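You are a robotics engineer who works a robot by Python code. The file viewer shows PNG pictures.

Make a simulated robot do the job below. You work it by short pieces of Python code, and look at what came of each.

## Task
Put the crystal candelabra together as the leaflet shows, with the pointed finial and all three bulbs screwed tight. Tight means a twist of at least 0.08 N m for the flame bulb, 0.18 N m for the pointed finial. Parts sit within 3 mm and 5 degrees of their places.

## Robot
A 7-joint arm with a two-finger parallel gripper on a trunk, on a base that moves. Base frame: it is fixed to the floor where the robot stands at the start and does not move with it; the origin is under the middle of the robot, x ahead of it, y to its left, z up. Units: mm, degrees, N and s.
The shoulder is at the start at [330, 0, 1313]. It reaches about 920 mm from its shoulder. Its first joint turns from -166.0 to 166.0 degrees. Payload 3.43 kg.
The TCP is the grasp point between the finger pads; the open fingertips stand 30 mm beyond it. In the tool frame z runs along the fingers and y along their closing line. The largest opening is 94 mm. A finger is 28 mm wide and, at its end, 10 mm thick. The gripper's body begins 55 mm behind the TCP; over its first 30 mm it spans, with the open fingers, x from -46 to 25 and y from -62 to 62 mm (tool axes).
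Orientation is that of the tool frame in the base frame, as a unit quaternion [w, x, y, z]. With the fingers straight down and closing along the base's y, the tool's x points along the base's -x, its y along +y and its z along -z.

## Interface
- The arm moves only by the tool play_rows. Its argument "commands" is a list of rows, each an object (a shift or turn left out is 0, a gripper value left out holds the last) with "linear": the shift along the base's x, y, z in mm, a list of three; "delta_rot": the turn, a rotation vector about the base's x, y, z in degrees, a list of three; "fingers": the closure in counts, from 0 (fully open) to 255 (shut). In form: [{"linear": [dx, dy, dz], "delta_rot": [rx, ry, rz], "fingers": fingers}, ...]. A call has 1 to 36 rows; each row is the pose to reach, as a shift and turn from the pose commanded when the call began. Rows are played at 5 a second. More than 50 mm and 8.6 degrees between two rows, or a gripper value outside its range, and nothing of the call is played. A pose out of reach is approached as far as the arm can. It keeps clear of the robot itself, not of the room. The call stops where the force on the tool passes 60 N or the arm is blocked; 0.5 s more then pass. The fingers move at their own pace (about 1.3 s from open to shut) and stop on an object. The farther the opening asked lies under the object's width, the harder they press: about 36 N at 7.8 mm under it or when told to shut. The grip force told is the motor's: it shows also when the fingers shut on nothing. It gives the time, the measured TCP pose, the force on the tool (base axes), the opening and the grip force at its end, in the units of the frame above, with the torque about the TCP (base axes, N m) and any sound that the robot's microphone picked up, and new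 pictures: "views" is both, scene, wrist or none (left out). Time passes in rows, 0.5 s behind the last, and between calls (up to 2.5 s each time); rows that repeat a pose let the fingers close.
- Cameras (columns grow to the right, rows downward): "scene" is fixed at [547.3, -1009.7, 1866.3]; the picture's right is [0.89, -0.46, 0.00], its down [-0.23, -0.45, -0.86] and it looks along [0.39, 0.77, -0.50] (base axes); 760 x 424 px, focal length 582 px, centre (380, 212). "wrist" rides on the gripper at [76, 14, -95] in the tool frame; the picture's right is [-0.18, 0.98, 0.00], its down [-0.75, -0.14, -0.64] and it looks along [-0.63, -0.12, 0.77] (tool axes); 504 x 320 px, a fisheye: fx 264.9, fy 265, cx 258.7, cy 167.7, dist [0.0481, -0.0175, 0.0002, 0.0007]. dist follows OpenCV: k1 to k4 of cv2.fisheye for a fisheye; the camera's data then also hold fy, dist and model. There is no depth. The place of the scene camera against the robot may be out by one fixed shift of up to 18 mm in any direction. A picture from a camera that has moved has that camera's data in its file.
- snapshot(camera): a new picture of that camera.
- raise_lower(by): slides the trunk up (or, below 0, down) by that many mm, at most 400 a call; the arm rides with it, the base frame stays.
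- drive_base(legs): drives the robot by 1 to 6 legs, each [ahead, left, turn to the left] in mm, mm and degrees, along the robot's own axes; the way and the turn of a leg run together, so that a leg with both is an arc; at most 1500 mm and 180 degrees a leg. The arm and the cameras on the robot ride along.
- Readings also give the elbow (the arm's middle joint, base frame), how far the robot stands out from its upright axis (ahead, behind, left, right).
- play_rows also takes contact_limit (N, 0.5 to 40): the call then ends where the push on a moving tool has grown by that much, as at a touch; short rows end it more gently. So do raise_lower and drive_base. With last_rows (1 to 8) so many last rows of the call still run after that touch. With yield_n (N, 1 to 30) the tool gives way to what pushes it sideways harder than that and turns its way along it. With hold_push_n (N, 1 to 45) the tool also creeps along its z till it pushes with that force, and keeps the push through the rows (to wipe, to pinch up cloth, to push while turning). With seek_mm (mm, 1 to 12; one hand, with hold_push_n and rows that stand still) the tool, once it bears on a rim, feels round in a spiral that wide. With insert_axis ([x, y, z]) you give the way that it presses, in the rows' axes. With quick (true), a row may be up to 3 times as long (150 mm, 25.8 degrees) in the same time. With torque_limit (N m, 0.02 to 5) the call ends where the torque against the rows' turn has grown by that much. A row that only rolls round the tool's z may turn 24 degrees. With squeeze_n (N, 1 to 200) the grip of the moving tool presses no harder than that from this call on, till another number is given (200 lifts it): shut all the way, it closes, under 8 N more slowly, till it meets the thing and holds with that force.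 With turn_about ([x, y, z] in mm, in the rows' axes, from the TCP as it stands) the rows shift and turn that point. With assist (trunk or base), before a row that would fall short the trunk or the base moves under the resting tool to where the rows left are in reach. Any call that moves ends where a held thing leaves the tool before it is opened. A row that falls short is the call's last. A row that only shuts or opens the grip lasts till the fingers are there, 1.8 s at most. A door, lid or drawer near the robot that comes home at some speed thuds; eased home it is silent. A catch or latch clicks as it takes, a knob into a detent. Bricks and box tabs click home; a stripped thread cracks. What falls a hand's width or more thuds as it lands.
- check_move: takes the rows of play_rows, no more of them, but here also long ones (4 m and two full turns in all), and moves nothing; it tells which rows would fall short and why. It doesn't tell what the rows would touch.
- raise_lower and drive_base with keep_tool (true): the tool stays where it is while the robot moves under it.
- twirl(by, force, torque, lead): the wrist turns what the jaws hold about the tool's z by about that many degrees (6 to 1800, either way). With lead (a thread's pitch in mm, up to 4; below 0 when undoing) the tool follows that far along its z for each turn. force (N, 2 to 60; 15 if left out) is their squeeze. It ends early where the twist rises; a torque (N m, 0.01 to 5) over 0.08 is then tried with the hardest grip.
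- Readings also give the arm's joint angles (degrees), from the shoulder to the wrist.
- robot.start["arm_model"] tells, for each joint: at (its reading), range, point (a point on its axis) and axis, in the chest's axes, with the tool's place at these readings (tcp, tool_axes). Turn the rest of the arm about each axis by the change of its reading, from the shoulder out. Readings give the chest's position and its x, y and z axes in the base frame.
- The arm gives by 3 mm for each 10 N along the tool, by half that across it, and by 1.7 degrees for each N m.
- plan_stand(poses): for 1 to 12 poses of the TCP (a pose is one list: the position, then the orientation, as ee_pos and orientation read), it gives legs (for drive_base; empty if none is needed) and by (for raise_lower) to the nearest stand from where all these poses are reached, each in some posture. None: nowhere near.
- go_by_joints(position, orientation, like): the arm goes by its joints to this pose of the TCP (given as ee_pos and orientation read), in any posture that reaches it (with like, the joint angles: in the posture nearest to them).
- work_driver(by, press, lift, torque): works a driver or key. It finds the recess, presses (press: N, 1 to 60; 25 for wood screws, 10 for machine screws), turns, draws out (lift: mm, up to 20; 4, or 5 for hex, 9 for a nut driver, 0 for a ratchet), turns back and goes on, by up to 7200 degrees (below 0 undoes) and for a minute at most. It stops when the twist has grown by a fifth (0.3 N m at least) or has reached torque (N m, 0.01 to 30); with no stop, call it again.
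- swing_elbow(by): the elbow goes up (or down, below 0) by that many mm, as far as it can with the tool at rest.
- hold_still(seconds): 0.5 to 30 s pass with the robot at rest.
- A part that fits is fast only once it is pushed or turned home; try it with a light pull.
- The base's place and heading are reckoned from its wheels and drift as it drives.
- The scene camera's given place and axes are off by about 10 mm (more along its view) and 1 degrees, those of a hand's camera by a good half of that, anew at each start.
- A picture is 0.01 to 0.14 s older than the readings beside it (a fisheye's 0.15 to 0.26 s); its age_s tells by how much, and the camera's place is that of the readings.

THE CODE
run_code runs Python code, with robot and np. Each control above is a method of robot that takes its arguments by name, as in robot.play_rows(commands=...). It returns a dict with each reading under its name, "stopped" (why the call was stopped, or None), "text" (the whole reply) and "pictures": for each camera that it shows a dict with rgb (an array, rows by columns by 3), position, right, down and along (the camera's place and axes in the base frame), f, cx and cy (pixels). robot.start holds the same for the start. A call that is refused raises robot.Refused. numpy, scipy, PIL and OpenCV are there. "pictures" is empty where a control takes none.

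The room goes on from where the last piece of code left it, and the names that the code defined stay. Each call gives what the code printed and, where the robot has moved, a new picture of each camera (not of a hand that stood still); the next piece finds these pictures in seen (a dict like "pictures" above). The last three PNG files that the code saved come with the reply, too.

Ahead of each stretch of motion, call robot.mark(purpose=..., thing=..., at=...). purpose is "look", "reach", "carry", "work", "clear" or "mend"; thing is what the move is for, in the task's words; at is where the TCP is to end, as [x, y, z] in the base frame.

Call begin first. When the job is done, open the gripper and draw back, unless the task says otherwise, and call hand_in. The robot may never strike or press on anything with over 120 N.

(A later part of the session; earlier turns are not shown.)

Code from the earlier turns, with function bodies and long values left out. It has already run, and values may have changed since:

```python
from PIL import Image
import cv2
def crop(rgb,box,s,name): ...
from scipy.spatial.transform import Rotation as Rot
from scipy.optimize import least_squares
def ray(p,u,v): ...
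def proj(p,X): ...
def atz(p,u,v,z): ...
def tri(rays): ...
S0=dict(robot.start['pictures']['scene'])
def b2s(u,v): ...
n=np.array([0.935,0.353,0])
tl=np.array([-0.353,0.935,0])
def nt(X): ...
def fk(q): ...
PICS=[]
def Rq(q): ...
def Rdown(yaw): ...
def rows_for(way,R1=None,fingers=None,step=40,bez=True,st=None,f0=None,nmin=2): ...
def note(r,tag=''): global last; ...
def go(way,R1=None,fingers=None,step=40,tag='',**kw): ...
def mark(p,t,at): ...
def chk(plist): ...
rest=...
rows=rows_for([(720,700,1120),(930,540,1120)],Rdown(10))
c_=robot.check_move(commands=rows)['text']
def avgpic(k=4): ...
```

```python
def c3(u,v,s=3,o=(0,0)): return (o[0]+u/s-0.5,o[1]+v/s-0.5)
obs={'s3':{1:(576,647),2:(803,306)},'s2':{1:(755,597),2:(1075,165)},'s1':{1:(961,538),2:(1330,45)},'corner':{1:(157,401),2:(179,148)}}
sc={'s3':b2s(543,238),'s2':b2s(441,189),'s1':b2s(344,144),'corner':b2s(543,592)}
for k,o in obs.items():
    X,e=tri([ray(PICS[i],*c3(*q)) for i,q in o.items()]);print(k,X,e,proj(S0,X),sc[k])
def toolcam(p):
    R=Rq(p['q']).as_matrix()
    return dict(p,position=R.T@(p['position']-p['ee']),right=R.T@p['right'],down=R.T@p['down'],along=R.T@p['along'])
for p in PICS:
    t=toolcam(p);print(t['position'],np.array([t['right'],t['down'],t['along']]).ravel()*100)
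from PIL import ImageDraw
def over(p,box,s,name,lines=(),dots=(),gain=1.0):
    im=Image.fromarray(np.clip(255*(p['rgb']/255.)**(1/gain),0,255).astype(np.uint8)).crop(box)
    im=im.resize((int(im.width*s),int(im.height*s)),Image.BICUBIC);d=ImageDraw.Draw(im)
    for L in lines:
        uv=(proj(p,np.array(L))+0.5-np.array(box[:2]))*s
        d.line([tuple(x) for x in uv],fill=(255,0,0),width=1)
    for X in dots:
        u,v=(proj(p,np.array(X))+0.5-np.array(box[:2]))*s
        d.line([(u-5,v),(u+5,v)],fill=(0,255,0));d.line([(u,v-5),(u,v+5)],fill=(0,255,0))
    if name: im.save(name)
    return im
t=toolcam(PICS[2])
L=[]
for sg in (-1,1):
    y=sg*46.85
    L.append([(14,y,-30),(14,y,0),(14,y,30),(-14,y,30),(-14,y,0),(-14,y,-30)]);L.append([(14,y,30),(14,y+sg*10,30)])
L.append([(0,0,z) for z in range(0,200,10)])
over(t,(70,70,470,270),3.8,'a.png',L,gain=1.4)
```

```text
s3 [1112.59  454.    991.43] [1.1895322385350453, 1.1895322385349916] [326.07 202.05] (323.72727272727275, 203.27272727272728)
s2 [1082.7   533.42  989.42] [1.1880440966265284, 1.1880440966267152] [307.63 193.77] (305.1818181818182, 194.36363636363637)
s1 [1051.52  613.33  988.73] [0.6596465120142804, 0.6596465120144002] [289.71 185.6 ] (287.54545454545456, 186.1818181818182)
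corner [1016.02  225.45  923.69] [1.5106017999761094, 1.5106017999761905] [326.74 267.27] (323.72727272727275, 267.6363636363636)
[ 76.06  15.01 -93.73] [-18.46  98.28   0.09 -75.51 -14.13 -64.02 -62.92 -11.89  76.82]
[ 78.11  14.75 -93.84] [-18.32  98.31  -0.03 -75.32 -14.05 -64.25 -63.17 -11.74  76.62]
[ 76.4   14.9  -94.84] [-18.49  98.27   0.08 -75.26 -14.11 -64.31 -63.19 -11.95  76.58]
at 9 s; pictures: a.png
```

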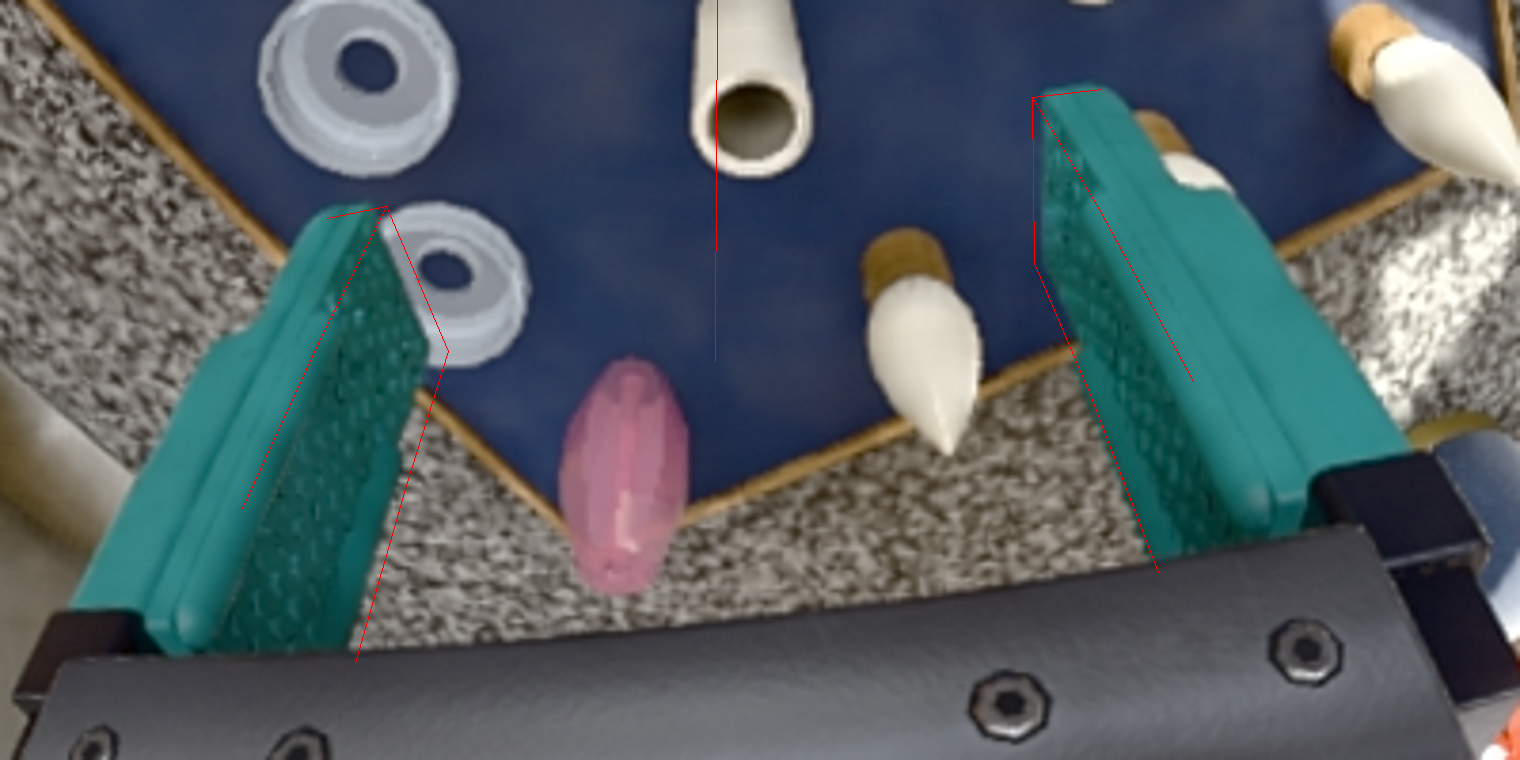

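```python
def circ(c,r,z=None,N=48):
    a=np.linspace(0,2*np.pi,N+1);z=c[2] if z is None else z
    return np.c_[c[0]+r*np.cos(a),c[1]+r*np.sin(a),np.full(N+1,z)]
b=atz(PICS[2],*c3(709,510),921);print(b)
for z in (990,995,1000,1005): print(atz(PICS[2],*c3(696,658),z))
u,v=b2s(799,208);print(tri([ray(PICS[2],*c3(696,658)),ray(S0,u+2.3,v-0.8)]))
over(PICS[2],(200,150,270,235),10,'a.png',[circ(b,10),circ(b,10,1000),circ(b,19,960)])
```

```text
[1240.4   391.29  921.  ]
[1260.67  385.1   990.  ]
[1254.64  387.1   995.  ]
[1248.61  389.1  1000.  ]
[1242.57  391.11 1005.  ]
(array([1241.01,  391.77, 1006.83]), [0.4136867577446975, 0.4136867577444871])
at 9 s; pictures: a.png
```

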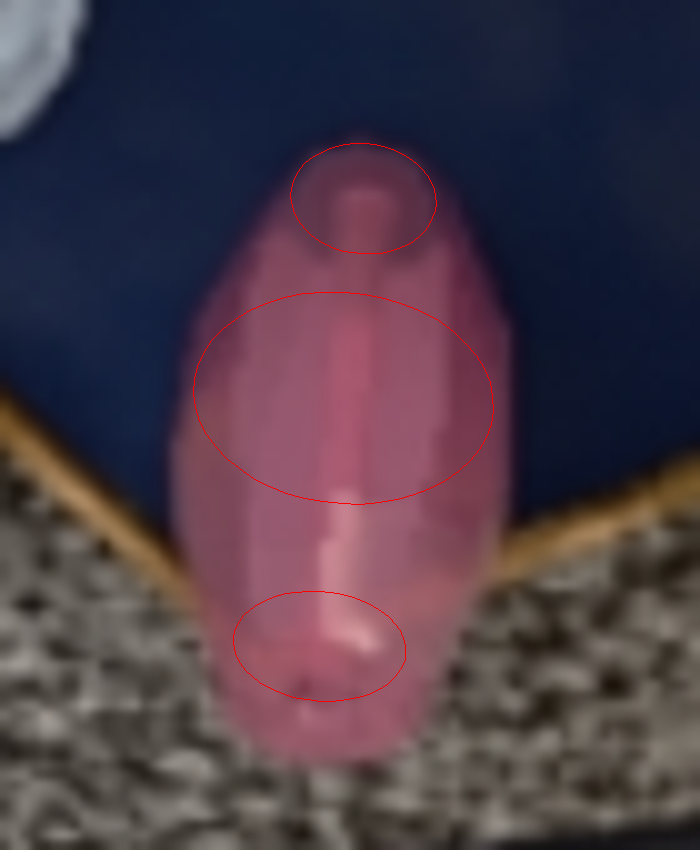

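```python
CMD=np.array([1088.1,448.4,1105.8])
def go(way,R1=None,fingers=None,step=40,tag='',av=True,extra=(),**kw):
    global CMD
    rows=rows_for(way,R1,fingers,step)
    for e in extra: rows.append(dict(rows[-1],**e))
    r=note(robot.play_rows(commands=rows,views='both',**kw),tag)
    CMD=CMD+np.array(rows[-1]['linear'])
    print('target err',np.array(r['ee_pos'])-np.array(way[-1]),'vs cmd',np.array(r['ee_pos'])-CMD)
    if av: avgpic()
    t=toolcam(PICS[-1]);print('toolcam',t['position'],t['along']*100)
    return r
def avgpic(k=4):
    p=PICS[-1]
    w=[robot.snapshot(camera='wrist')['pictures']['wrist'] for i in range(k)]
    p['rgb1']=p['rgb']
    p['rgb']=np.mean([x['rgb'].astype(float) for x in w],0)
    for key in ('position','right','down','along'):
        p[key+'1']=p[key];p[key]=np.mean([x[key] for x in w],0)
    s=[robot.snapshot(camera='scene')['pictures']['scene'] for i in range(k)]
    p['scene']=dict(s[-1],rgb=np.mean([x['rgb'].astype(float) for x in s],0))
    print('cam moved',p['position']-p['position1'])
go([(1220,400,1085),(1240.5,391.5,1052)],Rdown(-10),fingers=60,tag='pink pre')
over(PICS[-1],(0,0,504,260),3,'a.png',[circ(b,10),circ(b,10,1007),circ(b,21,964)])
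```

```text
pic 3
t: 10.7
ee_pos: [1241.5, 391.0, 1052.9]
orientation: [-0.003, 0.088, 0.996, -0.003]
force: [0.1, 0.1, -0.1]
torque: [-0.03, 0.01, 0.01]
gripper_width: 72.1
finger_force: 0.0
joint angles: [-19.7, 80.2, 84.3, 56.2, -80.9, -89.2, -5.0]
elbow: [937.7, 545.1, 1252.8]
joints allow a turn about the tool's z of: [180.0, -160.0]
trunk travel left (down, up): [-508.0, 102.0]
robot x, y, heading: [331.8, 213.6, 21.0]
stands out: [999.0, 476.0, 343.0, 324.0]
chest position: [628.3, 292.1, 1320.1]
chest axes: [[0.9341, 0.3567, 0.0163], [-0.357, 0.9337, 0.0286], [-0.0051, -0.0325, 0.9995]]
target err [ 1.  -0.5  0.9] vs cmd [ 3.5  2.9 -4.2]
cam moved [0. 0. 0.]
toolcam [ 78.09  15.23 -94.18] [-63.07 -11.75  76.72]
at 11 s; pictures: scene, wrist, a.png
```

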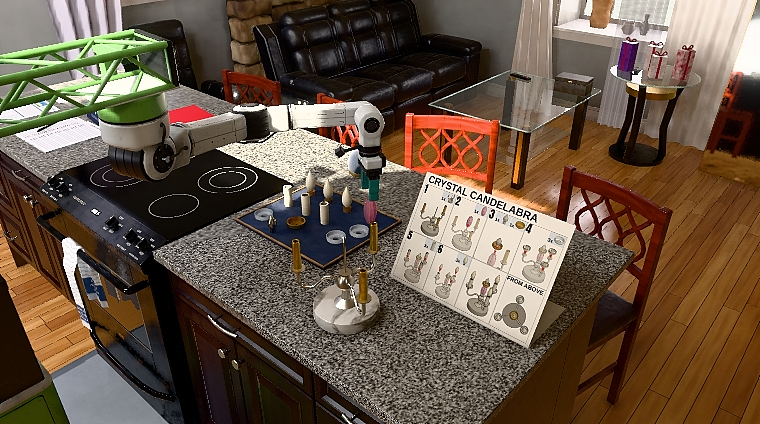

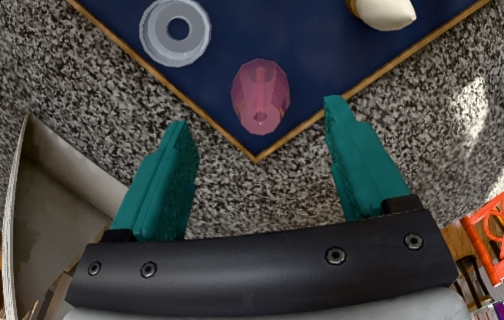

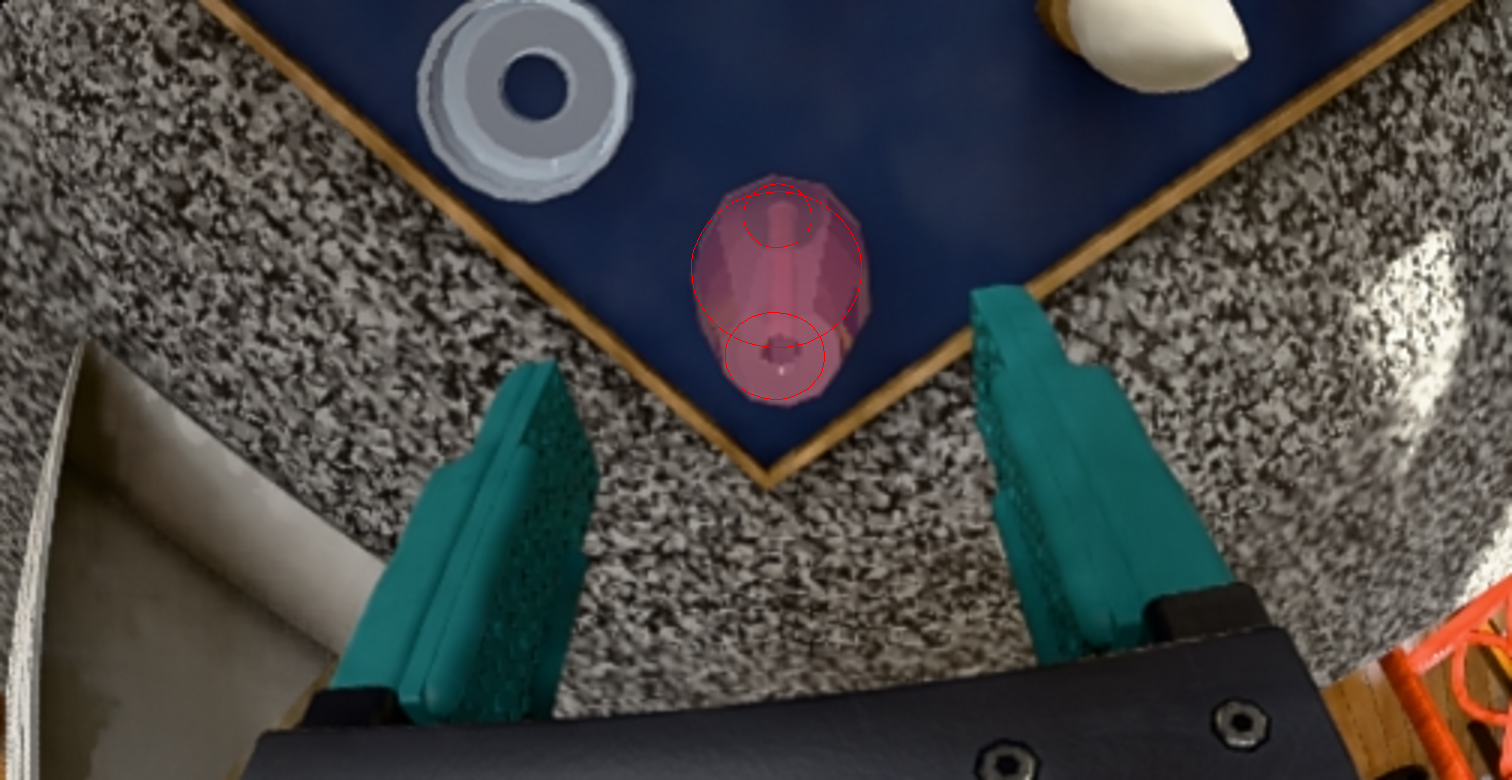

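```python
from scipy.ndimage import map_coordinates
ZC=917.
def ortho(p,z,x0,x1,y0,y1,res=1.0):
    xs=np.arange(x0,x1,res);ys=np.arange(y0,y1,res)
    G=np.stack([*np.meshgrid(xs,ys),np.full((len(ys),len(xs)),z)],-1)
    uv=proj(p,G).astype(np.float32)
    im=cv2.remap(p['rgb'].astype(np.float32),uv[...,0],uv[...,1],cv2.INTER_CUBIC)
    rgb=p['rgb'].astype(float)
    m=np.ones(rgb.shape[:2],np.uint8)
    teal=((rgb[...,1]-rgb[...,0])>18).astype(np.uint8)
    m[cv2.dilate(teal,np.ones((5,5)))>0]=0
    vv,uu=np.mgrid[:320,:504];m[vv>232-uu*0.095]=0;m[:2]=0;m[:,:2]=0;m[:,-2:]=0
    mm=cv2.remap(m,uv[...,0],uv[...,1],cv2.INTER_NEAREST)>0
    d=G-p['position'];mm&=(d@p['along'])>0
    mm&=(-d[...,2]/np.linalg.norm(d,axis=-1))>0.5
    return im,mm,G
def tray_mask(G):
    a=G@n;t_=G@tl
    return ((a>1015)&(a<1410)&(t_>-160)&(t_<275))|(t_>280)|(a<765)
MATCH={}
def match(i,j,ps=None,h=14,sr=10):
    ps=ps or PICS
    box=(650,1500,-350,750)
    A,ma,G=ortho(ps[i],ZC,*box);B,mb,_=ortho(ps[j],ZC,*box)
    ok=ma&mb&~tray_mask(G)
    ok=cv2.erode(ok.astype(np.uint8),np.ones((2*h+5,2*h+5)),borderValue=0)>0
    A=cv2.GaussianBlur(A.mean(2),(0,0),0.8);B=cv2.GaussianBlur(B.mean(2),(0,0),0.8);out=[]
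    for y in range(h+sr,A.shape[0]-h-sr,18):
        for x in range(h+sr,A.shape[1]-h-sr,18):
            if not ok[y,x]: continue
            T=A[y-h:y+h+1,x-h:x+h+1]
            if T.std()<6: continue
            R=cv2.matchTemplate(B[y-h-sr:y+h+sr+1,x-h-sr:x+h+sr+1],T,cv2.TM_CCOEFF_NORMED)
            _,mx,_,(u,v)=cv2.minMaxLoc(R)
            if mx<0.7 or min(u,v)<3 or max(u,v)>2*sr-3: continue
            R2=R.copy();R2[v-3:v+4,u-3:u+4]=-1
            if R2.max()>mx-0.25: continue
            du=0.5*(R[v,u-1]-R[v,u+1])/(R[v,u-1]-2*mx+R[v,u+1]);dv=0.5*(R[v-1,u]-R[v+1,u])/(R[v-1,u]-2*mx+R[v+1,u])
            sh=np.array([u+du-sr,v+dv-sr,0])
            out.append(np.r_[proj(ps[i],G[y,x]),proj(ps[j],G[y,x]+sh),G[y,x][:2],sh[:2]])
    out=np.array(out)
    if len(out)>=4: MATCH[i,j]=out;print(i,j,len(out),np.median(out[:,6:],0),out[:,6:].std(0))
for i in range(4):
    for j in range(i+1,4): match(i,j)
over(PICS[3],(220,50,300,145),10,'a.png',gain=1.2)
```

```text
0 1 31 [3.91 1.99] [0.43 0.45]
1 2 56 [2.48 3.98] [0.47 0.29]
1 3 21 [2.58 5.74] [0.37 0.41]
2 3 34 [0.33 2.18] [0.21 0.33]
at 11 s; pictures: a.png
```

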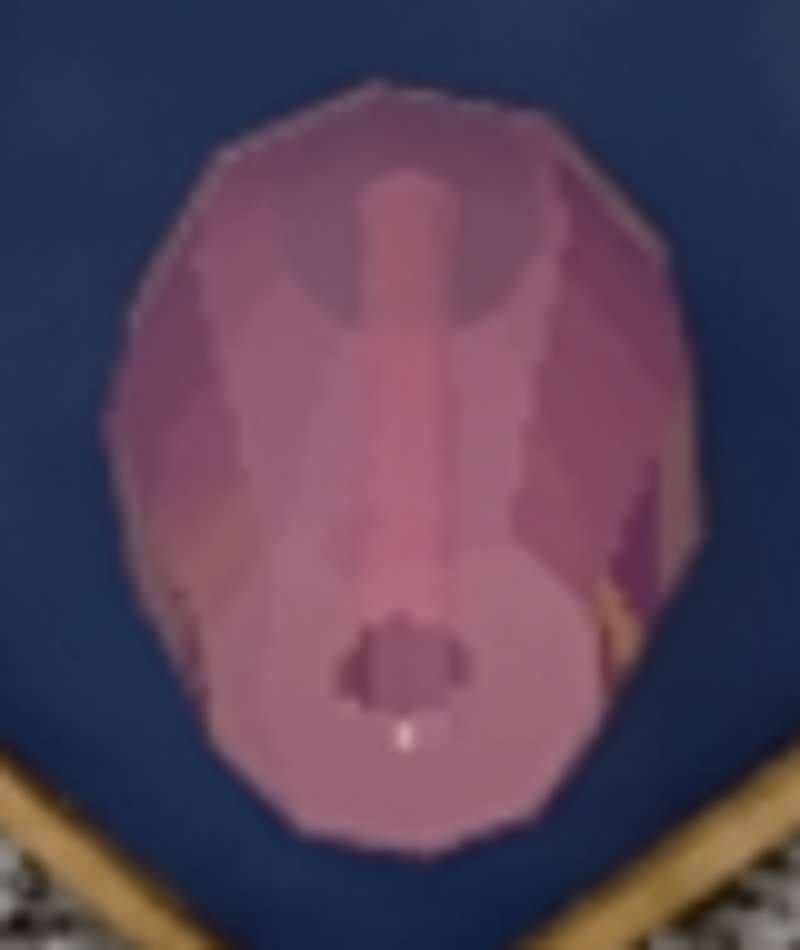

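```python
TRACKS={'s3':{1:c3(576,647),2:c3(803,306)},'s2':{1:c3(755,597),2:c3(1075,165)},'s1':{1:c3(961,538),2:c3(1330,45)},
 'b3':{2:c3(960,568),3:c3(1243,53)}}
def camR(p):
    M=np.array([p['right'],p['down'],p['along']]).T
    U,_,Vt=np.linalg.svd(M);return U@Vt
def corr(p,he,e=None):
    R=camR(p);pos=p['position']+R@he[3:]
    R=R@Rot.from_rotvec(np.radians(he[:3])).as_matrix()
    if e is not None:
        R=Rot.from_rotvec(np.radians(e[:3])).as_matrix()@R;pos=pos+e[3:]
    return dict(p,position=pos,right=R[:,0],down=R[:,1],along=R[:,2])
def rays(p,uv):
    uv=np.asarray(uv,float);x=(uv[:,0]-p['cx'])/p['f'];y=(uv[:,1]-p['cy'])/p['fy'];td=np.hypot(x,y);k=p['dist'];t=td.copy()
    for i in range(6):
        t-=(t*(1+k[0]*t**2+k[1]*t**4+k[2]*t**6+k[3]*t**8)-td)/(1+3*k[0]*t**2+5*k[1]*t**4+7*k[2]*t**6+9*k[3]*t**8)
    s=np.sin(t)/np.maximum(td,1e-9)
    return np.outer(x*s,p['right'])+np.outer(y*s,p['down'])+np.outer(np.cos(t),p['along'])
def onplane(p,uv,pl):
    d=rays(p,uv);N=np.array([pl[1]*1e-3,pl[2]*1e-3,1]);o=p['position']
    return o+d*((N@(np.array([1050,250,pl[0]])-o))/(d@N))[:,None]
def BA(sp=0.5,sr=0.1,idx=None,extra=None,verbose=True):
    global CAL,HE,PL
    idx=idx or sorted({i for k in MATCH for i in k})
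    def un(x): return x[:6],x[6:9],{i:x[9+6*k:15+6*k] for k,i in enumerate(idx)}
    def res(x,parts=False):
        he,pl,E=un(x);C={i:corr(PICS[i],he,E[i]) for i in idx};r=[]
        for (i,j),m in MATCH.items():
            if i in C and j in C: r.append(((onplane(C[i],m[:,:2],pl)-onplane(C[j],m[:,2:4],pl))[:,:2]/0.3).ravel())
        if parts: return np.concatenate(r)*0.3
        for k,o in TRACKS.items():
            rs=[(C[i]['position'],rays(C[i],[q])[0]) for i,q in o.items() if i in C]
            if len(rs)<2: continue
            X,_=tri(rs);r+= [np.cross(X-a,d)/0.5 for a,d in rs]
        r+=[he[:3]/0.5,he[3:]/3.5,pl[1:]/3]
        for i in idx: r+=[E[i][:3]/sr,E[i][3:]/sp/(5 if i==0 else 1)]
        if extra: r.append(extra(he))
        return np.concatenate(r)
    x0=np.zeros(9+6*len(idx));x0[6]=ZC
    s=least_squares(res,x0,loss='soft_l1',f_scale=2)
    he,pl,E=un(s.x);sd=np.sqrt(np.diag(np.linalg.inv(s.jac.T@s.jac)))
    print('he',he,'sd',sd[:6],'plane',pl,sd[6:9],'rms',res(s.x,True).std().round(3),'cost',round(s.cost,1))
    if verbose:
        for i in idx: print(i,E[i])
    HE=he;PL=pl;CAL={i:corr(PICS[i],he,E.get(i)) for i in range(len(PICS))}
BA(0.05,0.01);BA()
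t=toolcam(CAL[3]);L=[]
for sg in (-1,1):
    y=sg*36.05
    L.append([(14,y,-30),(14,y,0),(14,y,30),(-14,y,30),(-14,y,0),(-14,y,-30)]);L.append([(14,y,30),(14,y+sg*10,30)])
L.append([(0,0,z) for z in range(0,200,10)])
over(t,(100,40,420,250),4.7,'a.png',L,gain=1.4)
print(atz(CAL[3],*c3(405,690,10,(220,50)),1007),atz(CAL[3],*c3(410,205,10,(220,50)),922), tri([ray(CAL[3],*c3(405,690,10,(220,50))),ray(CAL[2],*c3(320,693,10,(200,150)))]),tri([ray(CAL[3],*c3(410,205,10,(220,50))),ray(CAL[2],*c3(363,207,10,(200,150)))]))
```

```text
he [ 0.56  0.08 -1.03 -4.91  4.56 -6.46] sd [0.1  0.1  0.14 2.32 3.45 3.95] plane [925.59   4.97  10.33] [4.83 2.01 2.82] rms 0.234 cost 140.9
0 [-0.   -0.01 -0.01 -0.05 -0.13  0.75]
1 [ 0.16 -0.    0.01  0.05  0.01 -0.09]
2 [-0.    0.09 -0.01 -0.13 -0.    0.02]
3 [-0.01 -0.01  0.01  0.04 -0.    0.03]
he [ 0.1   0.26 -0.39 -2.76  0.31 -0.5 ] sd [0.13 0.18 0.2  3.64 3.33 3.36] plane [915.78   0.85   0.75] [3.77 2.42 2.66] rms 0.16 cost 47.6
0 [ 0.1  -0.1  -0.03 -1.73  2.    1.89]
1 [ 0.08  0.01 -0.04  0.67  0.06 -1.05]
2 [ 0.02  0.09  0.03 -1.13 -0.46  0.5 ]
3 [-0.18  0.07  0.06  0.27  0.29  0.21]
[1240.16  390.35 1007.  ] [1238.17  391.02  922.  ] (array([1241.15,  389.88, 1005.05]), [0.08758349670461171, 0.08758349670474835]) (array([1237.36,  390.87,  924.2 ]), [0.42917267404144194, 0.42917267404129356])
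at 11 s; pictures: a.png
```

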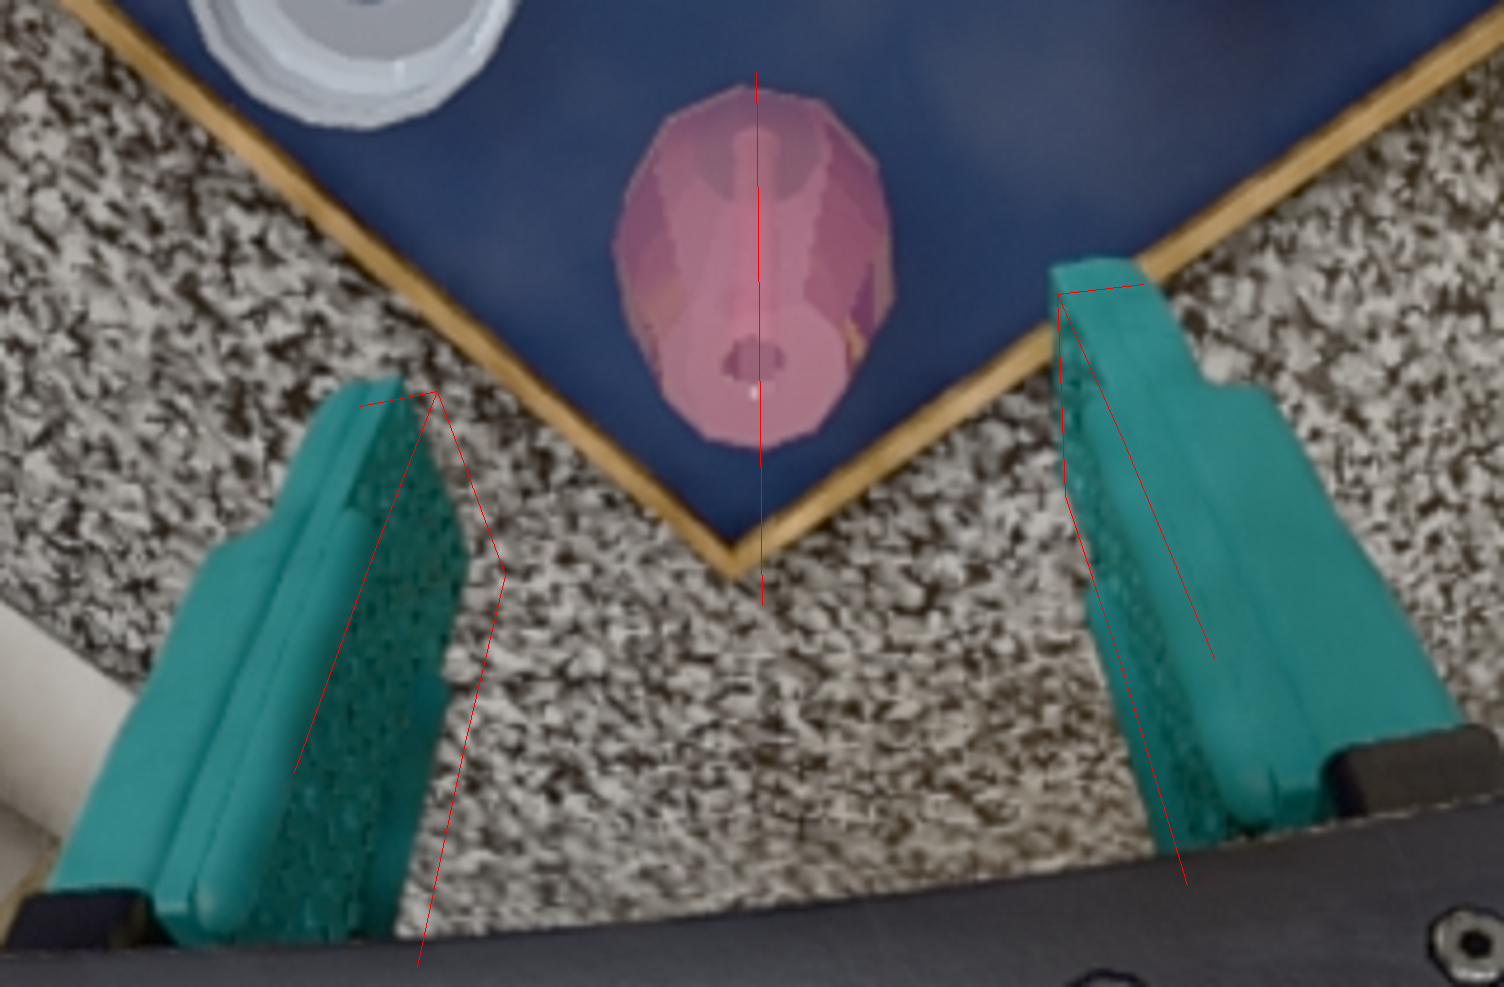

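```python
def nominal():
    T=[toolcam(p) for p in PICS]
    return dict(T[0],**{k:np.mean([t[k] for t in T],0) for k in ('position','right','down','along')})
TN=nominal();print(TN['position'])
FO=[(93.7,-1,1,c3(369,207,3.8,(70,70))),(93.7,-1,-1,c3(428,352,3.8,(70,70))),(93.7,1,1,c3(1043,91,3.8,(70,70))),(93.7,1,-1,c3(1043,254,3.8,(70,70))),
    (72.1,-1,1,c3(401,376,4.7,(100,40))),(72.1,-1,-1,c3(469,553,4.7,(100,40))),(72.1,1,1,c3(1050,266,4.7,(100,40))),(72.1,1,-1,c3(1056,468,4.7,(100,40)))]
def fing(he,show=False):
    t=corr(TN,he)
    def f(a,d): return np.r_[((proj(t,np.array([(sx*a,sy*(w/2+d),30) for w,sy,sx,uv in FO]))-np.array([o[3] for o in FO]))/0.7).ravel(),(a-14)/0.7,(d-0.7)/0.8]
    r0=f(14,0.7);J=np.c_[f(15,0.7)-r0,f(14,1.7)-r0];x=np.linalg.lstsq(J,-r0,rcond=None)[0]
    if show: print('a,d',14+x[0],0.7+x[1],r0+J@x)
    return r0+J@x
BA(extra=fing);fing(HE,True)
TC=corr(TN,HE);print(TC['position'])
def toolpose(i):
    Rw=camR(CAL[i])@camR(TC).T
    return CAL[i]['position']-Rw@TC['position'],Rot.from_matrix(Rw)
for i in range(4):
    X,R=toolpose(i);print(X,PICS[i]['ee'],np.degrees(R.apply([0,0,1])[:2]),np.degrees(Rq(PICS[i]['q']).apply([0,0,1])[:2]))
print(atz(CAL[3],*c3(405,690,10,(220,50)),1007),atz(CAL[3],*c3(410,205,10,(220,50)),922), tri([ray(CAL[3],*c3(405,690,10,(220,50))),ray(CAL[2],*c3(320,693,10,(200,150)))]),tri([ray(CAL[3],*c3(410,205,10,(220,50))),ray(CAL[2],*c3(363,207,10,(200,150)))]))
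c=np.array([1240,391,0])
Ls=[circ(c,12,922),circ(c,12,1006),circ(c,22,952),circ(c,22,976)]
a=over(CAL[3],(220,50,300,145),9,None,Ls);b_=over(CAL[2],(200,145,270,240),9,None,Ls)
def side(ims,name):
    W=sum(i.width for i in ims);H=max(i.height for i in ims);o=Image.new('RGB',(W,H));x=0
    for i in ims: o.paste(i,(x,0));x+=i.width
    o.save(name)
side([a,b_],'a.png')
```

```text
[ 77.17  14.97 -94.15]
he [ 0.08  0.17 -0.14  0.4   1.7   4.13] sd [0.13 0.14 0.13 0.42 0.47 1.9 ] plane [911.8    0.59  -0.49] [1.98 2.39 2.52] rms 0.161 cost 54.9
0 [ 0.08 -0.13 -0.02 -1.67  3.43  2.31]
1 [ 0.07  0.   -0.03  0.79  0.08 -0.99]
2 [ 0.01  0.09  0.03 -1.29 -0.52  0.49]
3 [-0.17  0.09  0.06  0.24  0.27  0.18]
a,d 13.293311058505633 0.7513313621116939 [-0.27 -1.09  0.81 -2.18 -0.64  0.46 -0.42  0.42 -0.7  -0.03  0.09  1.11
  0.12  0.35  1.35  0.16 -1.01  0.06]
[ 73.2   14.64 -92.08]
[ 510.18  713.82 1241.61] [ 510.8  710.  1239.7] [-0.34  0.06] [-0.36  0.05]
[ 926.89  541.49 1117.98] [ 926.9  541.6 1119.2] [-0.43  0.27] [-0.48  0.19]
[1090.05  451.13 1101.9 ] [1090.6  451.8 1100.7] [ 0.45 -0.17] [ 0.46 -0.12]
[1240.75  391.6  1053.05] [1241.5  391.  1052.9] [-0.46 -0.39] [-0.37 -0.31]
[1243.58  392.28 1007.  ] [1242.19  392.89  922.  ] (array([1246.31,  391.14, 1001.67]), [0.09670470599318058, 0.09670470599325594]) (array([1242.53,  392.29,  920.52]), [0.44487885820950895, 0.444878858209482])
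at 11 s; pictures: a.png
```

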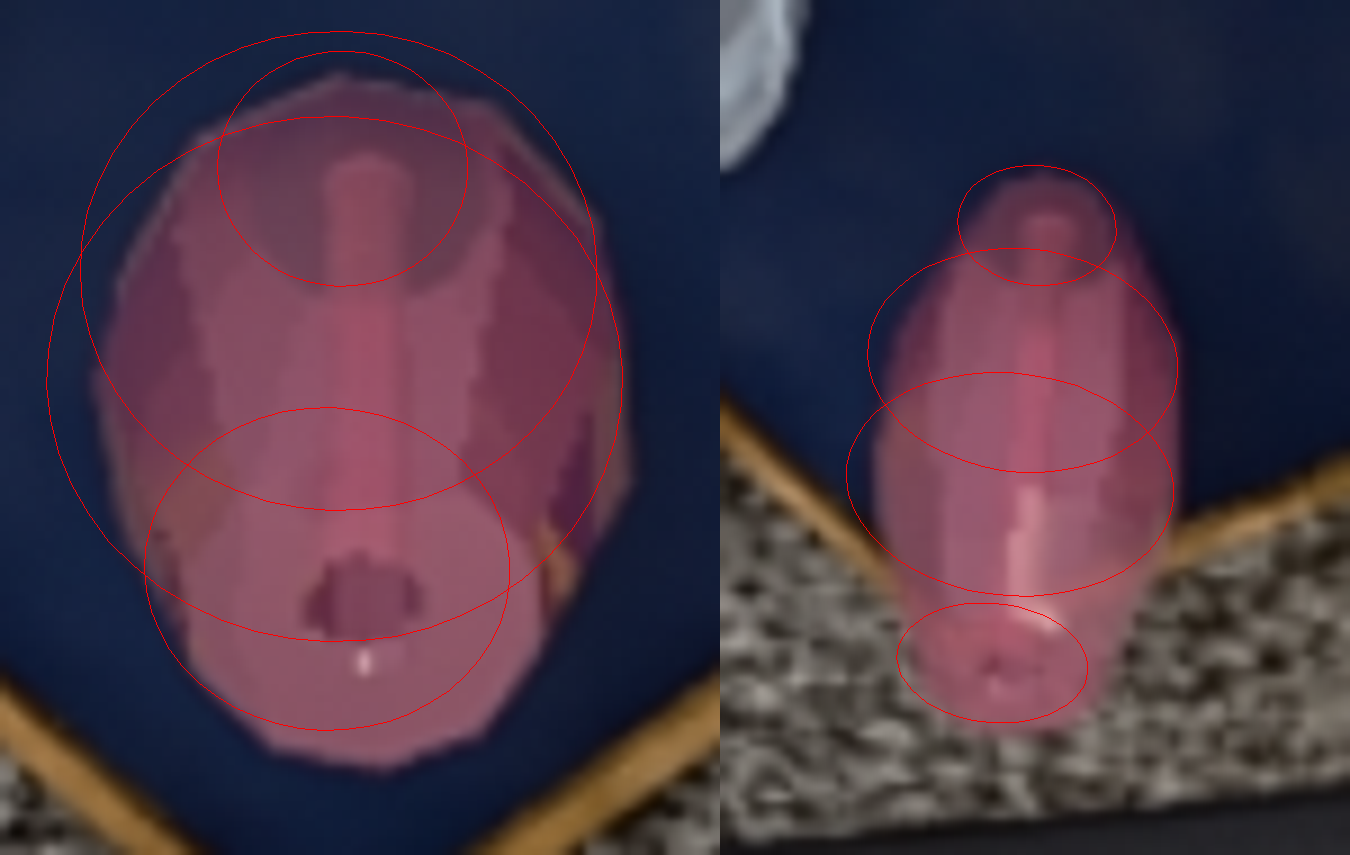

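```python
ZC=912.
mark('reach','pink crystal',(1243.8,392.3,975))
go([(1243.8,392.3,1020),(1243.8,392.3,975)],Rdown(-10),fingers=60,step=25,tag='pink grip',extra=[{'fingers':255}],squeeze_n=18)
over(PICS[-1],(150,40,370,240),5,'a.png',gain=1.2)
```

```text
pic 4
t: 13.8
ee_pos: [1242.1, 393.4, 975.5]
orientation: [0.001, 0.089, 0.996, 0.0]
force: [1.2, -2.4, 0.2]
torque: [-0.06, -0.04, -0.01]
gripper_width: 41.5
finger_force: 18.2
joint angles: [-18.2, 74.7, 87.5, 51.7, -78.1, -82.2, -2.7]
elbow: [935.2, 533.8, 1215.9]
joints allow a turn about the tool's z of: [180.0, -160.0]
trunk travel left (down, up): [-508.0, 102.0]
robot x, y, heading: [331.8, 213.6, 21.0]
stands out: [1000.0, 476.0, 343.0, 324.0]
chest position: [628.5, 292.0, 1319.6]
chest axes: [[0.9341, 0.3566, 0.0163], [-0.3569, 0.9337, 0.0287], [-0.0049, -0.0326, 0.9995]]
target err [-1.7  1.1  0.5] vs cmd [ 1.8  4.  -3.7]
cam moved [0. 0. 0.]
toolcam [ 76.27  14.39 -94.35] [-63.23 -11.54  76.61]
at 14 s; pictures: scene, wrist, a.png
```

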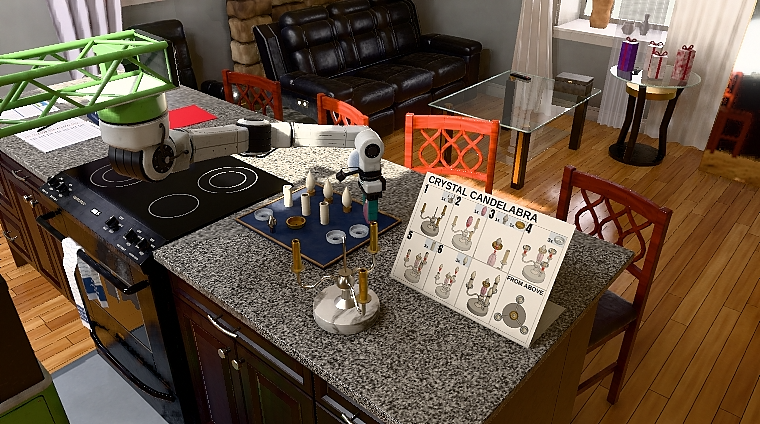

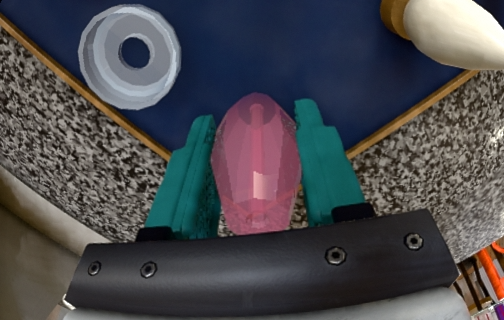

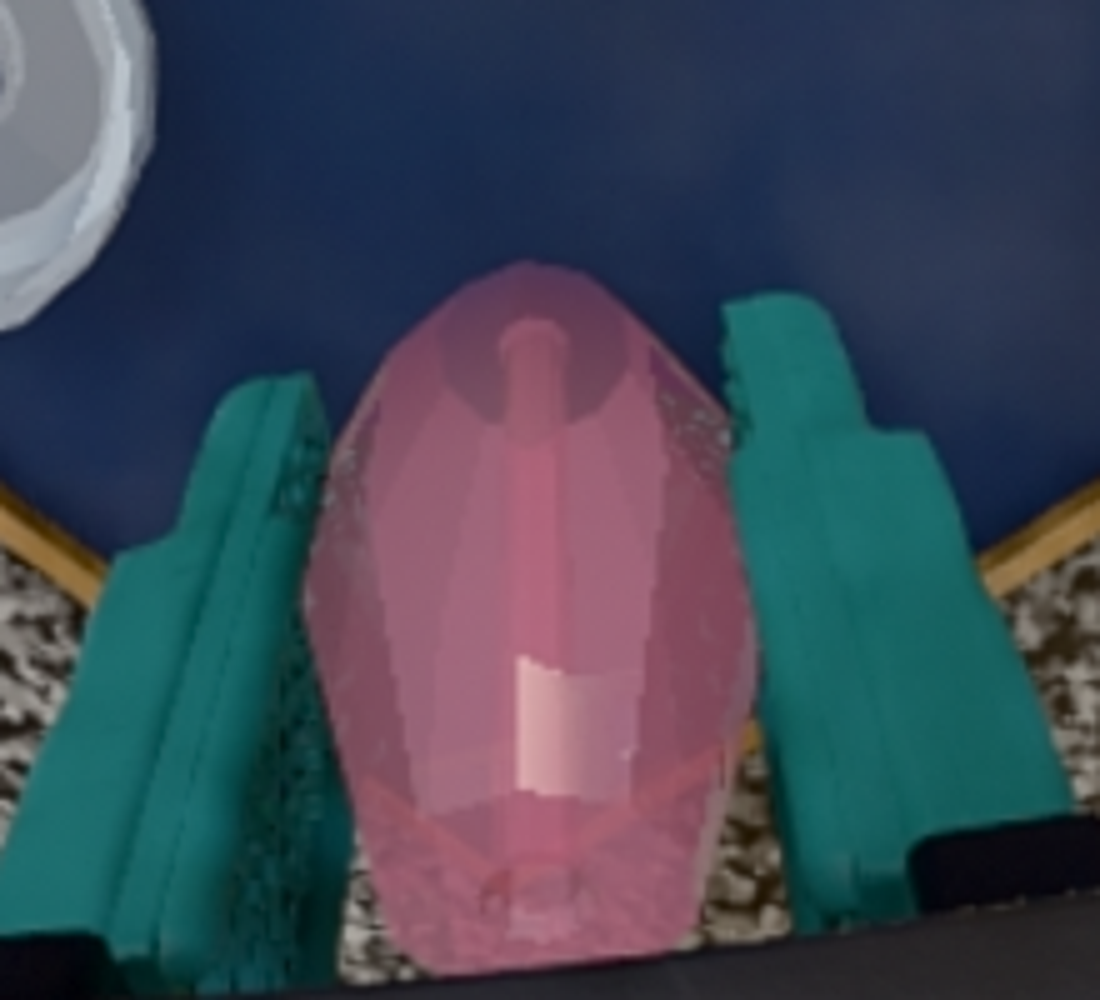

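```python
way=[(1242,393,1090),(1170,310,1230),(1075,170,1240)]
c_=robot.check_move(commands=rows_for(way,Rdown(-40)))['text'];print(c_)
if c_.startswith('every'):
    mark('carry','pink crystal',(1000,45,1108))
    go(way,Rdown(-40),tag='carry pink')
    over(PICS[-1],(0,0,504,260),3,'a.png',gain=1.2)
```

```text
every row is in reach
pic 5
t: 17.1
ee_pos: [1074.9, 169.6, 1241.3]
orientation: [0.0, 0.341, 0.94, 0.001]
force: [0.4, -0.1, -1.9]
torque: [-0.01, 0.03, -0.02]
gripper_width: 41.5
finger_force: 17.9
joint angles: [-14.3, 99.8, 80.2, 95.6, -101.8, -97.1, -22.5]
elbow: [952.9, 515.7, 1380.3]
joints allow a turn about the tool's z of: [200.0, -150.0]
trunk travel left (down, up): [-508.0, 102.0]
robot x, y, heading: [331.8, 213.6, 21.0]
stands out: [786.0, 476.0, 343.0, 360.0]
chest position: [628.2, 292.5, 1321.8]
chest axes: [[0.934, 0.3568, 0.0163], [-0.3571, 0.9336, 0.0286], [-0.005, -0.0326, 0.9995]]
target err [-0.1 -0.4  1.3] vs cmd [ 1.7  3.6 -2.4]
cam moved [0. 0. 0.]
toolcam [ 76.43  13.13 -94.92] [-63.27 -11.45  76.6 ]
at 17 s; pictures: scene, wrist, a.png
```

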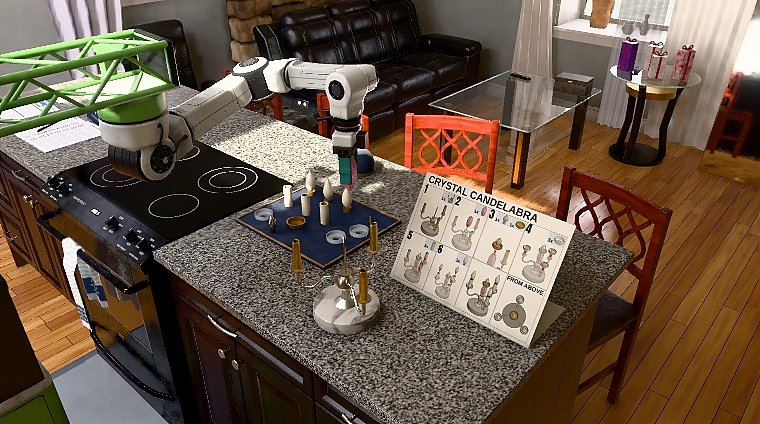

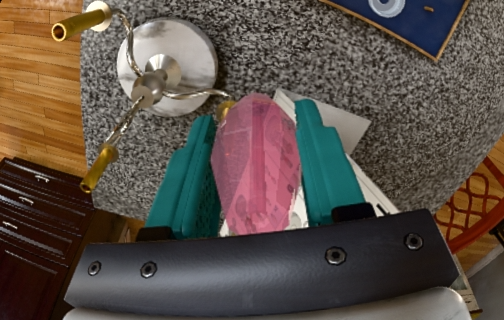

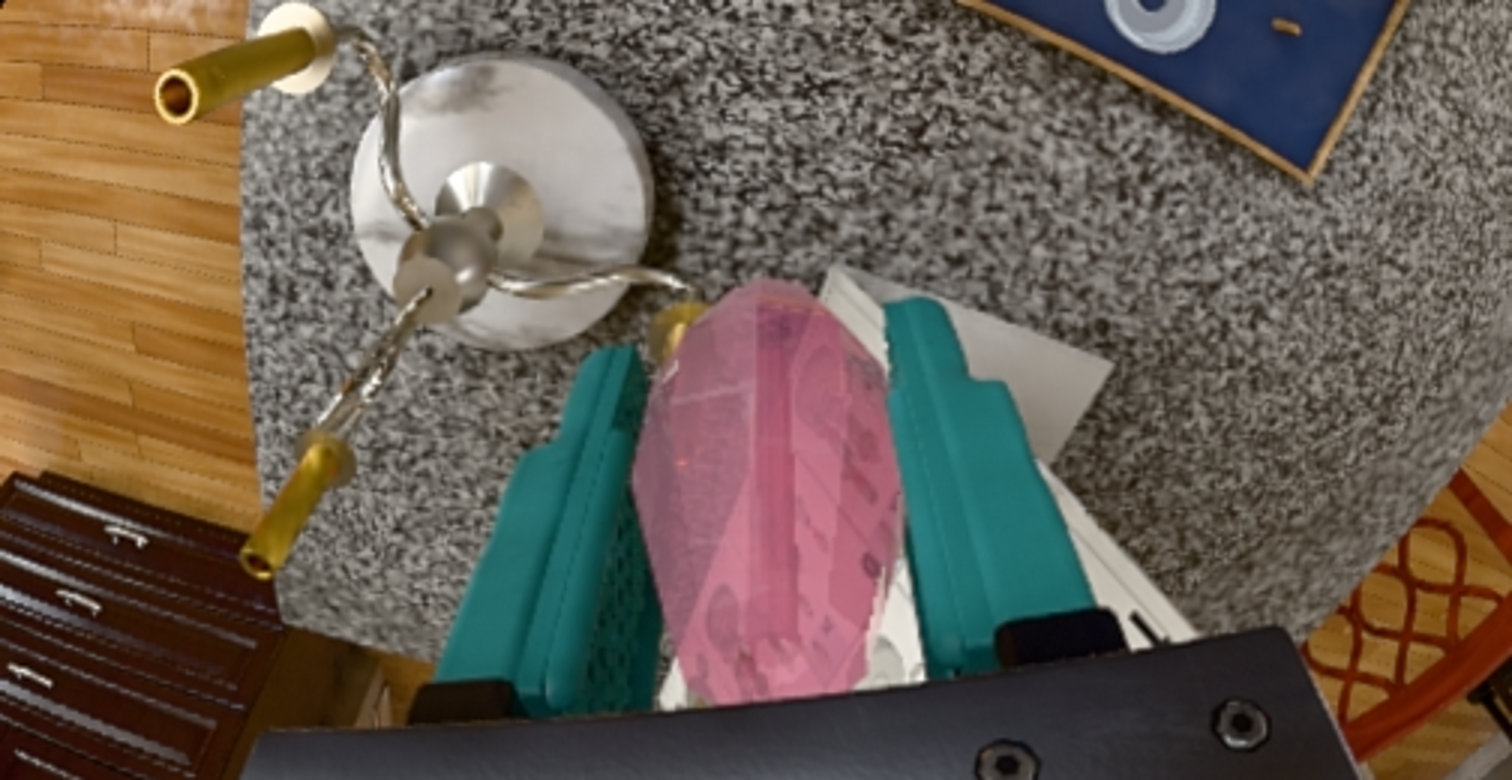

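```python
for i in range(4): match(i,4)
for i in range(5): match(i,5)
TN=nominal();BA(extra=fing);TC=corr(TN,HE);print(TC['position'])
def sray(u,v):
    u,v=b2s(u,v);return ray(S0,u+3,v+0.3)
for k,w,s in [('A1',(176,96),(390,445)),('A3',(259,562),(760,608)),('hub',(428,291),(661,617)),('cone',(490,212),(658,785))]:
    print(k,tri([ray(CAL[5],*c3(*w)),sray(*s)]))
over(CAL[5],(70,60,190,200),7,'a.png',gain=1.2)
```

```text
2 4 4 [-2.76 -3.37] [0.37 0.47]
3 4 37 [ 0.85 -4.49] [0.53 2.35]
1 5 43 [-3.05  5.29] [0.3 0.2]
2 5 61 [-2.74  0.51] [0.15 0.26]
3 5 72 [-0.28 -1.15] [0.44 0.49]
4 5 33 [-1.29  3.74] [0.79 0.62]
he [-0.04  0.24 -0.07  0.4   1.49  0.38] sd [0.1  0.1  0.1  0.31 0.41 1.84] plane [914.83  -3.31  -1.34] [1.89 1.82 1.63] rms 0.128 cost 97.8
0 [ 0.05 -0.19 -0.02 -3.82  4.48  2.37]
1 [ 0.03 -0.03 -0.05  0.23  0.47 -0.54]
2 [ 0.    0.08  0.03 -1.71 -0.91  1.2 ]
3 [-0.26  0.17  0.06  0.2  -0.12  0.68]
4 [ 0.14  0.05  0.02 -0.03 -0.61 -0.64]
5 [ 0.03 -0.05  0.01  0.74  1.15 -0.45]
[ 75.46  14.7  -94.97]
A1 (array([ 900.92,   96.91, 1118.56]), [0.604419761659772, 0.6044197616598148])
A3 (array([ 990.8 ,  -80.94, 1118.23]), [0.3829517899331469, 0.38295178993318074])
hub (array([ 997.61,   33.58, 1037.  ]), [0.4264002395643114, 0.42640023956444556])
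cone (array([995.03,  35.3 , 943.54]), [1.29008134167594, 1.2900813416759505])
at 17 s; pictures: a.png
```

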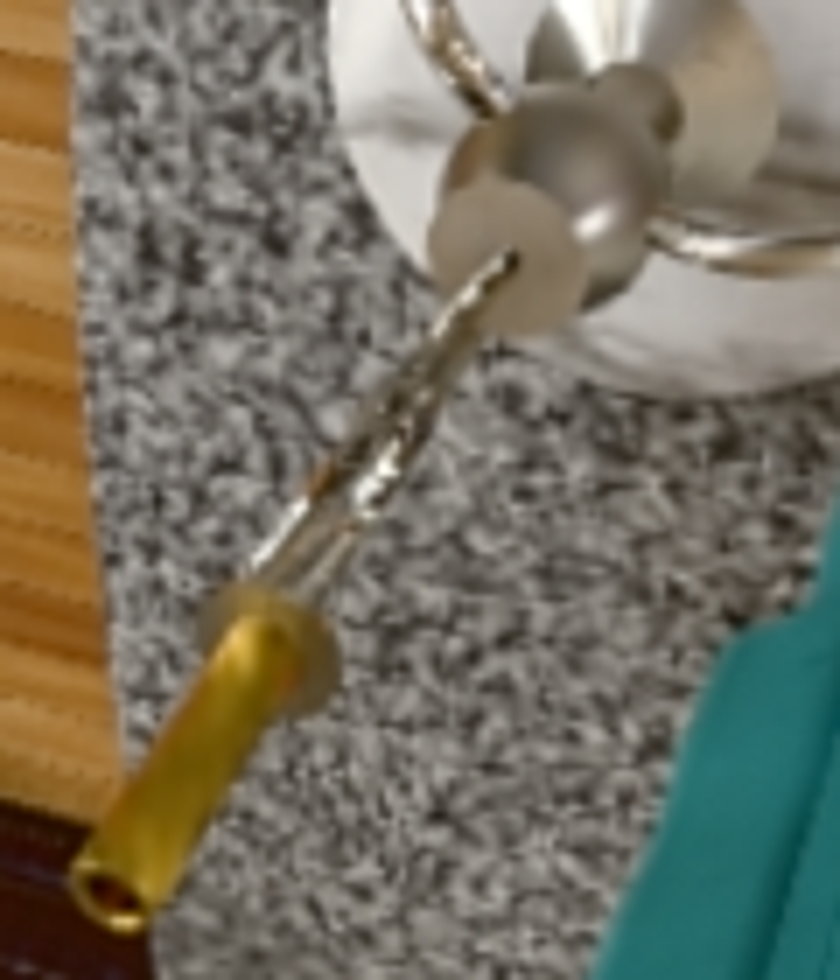

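```python
go([(997,34,1235)],None,tag='above rod')
over(PICS[-1],(130,0,390,200),5,'a.png',gain=1.1)
```

```text
pic 6
t: 18.5
ee_pos: [994.9, 32.4, 1232.5]
orientation: [-0.001, 0.34, 0.941, 0.004]
force: [-0.1, 0.8, -1.9]
torque: [0.01, -0.02, 0.02]
gripper_width: 41.5
finger_force: 18.1
joint angles: [4.1, 101.8, 82.3, 98.5, -103.3, -94.3, -43.5]
elbow: [991.5, 403.7, 1394.0]
joints allow a turn about the tool's z of: [210.0, -130.0]
trunk travel left (down, up): [-508.0, 102.0]
robot x, y, heading: [331.8, 213.7, 21.0]
stands out: [735.0, 476.0, 343.0, 468.0]
chest position: [628.2, 292.5, 1321.4]
chest axes: [[0.934, 0.3569, 0.0163], [-0.3572, 0.9336, 0.0287], [-0.005, -0.0326, 0.9995]]
target err [-2.1 -1.6 -2.5] vs cmd [-0.4  2.  -4.9]
cam moved [0. 0. 0.]
toolcam [ 74.38  15.78 -94.95] [-63.13 -11.82  76.64]
at 19 s; pictures: scene, wrist, a.png
```

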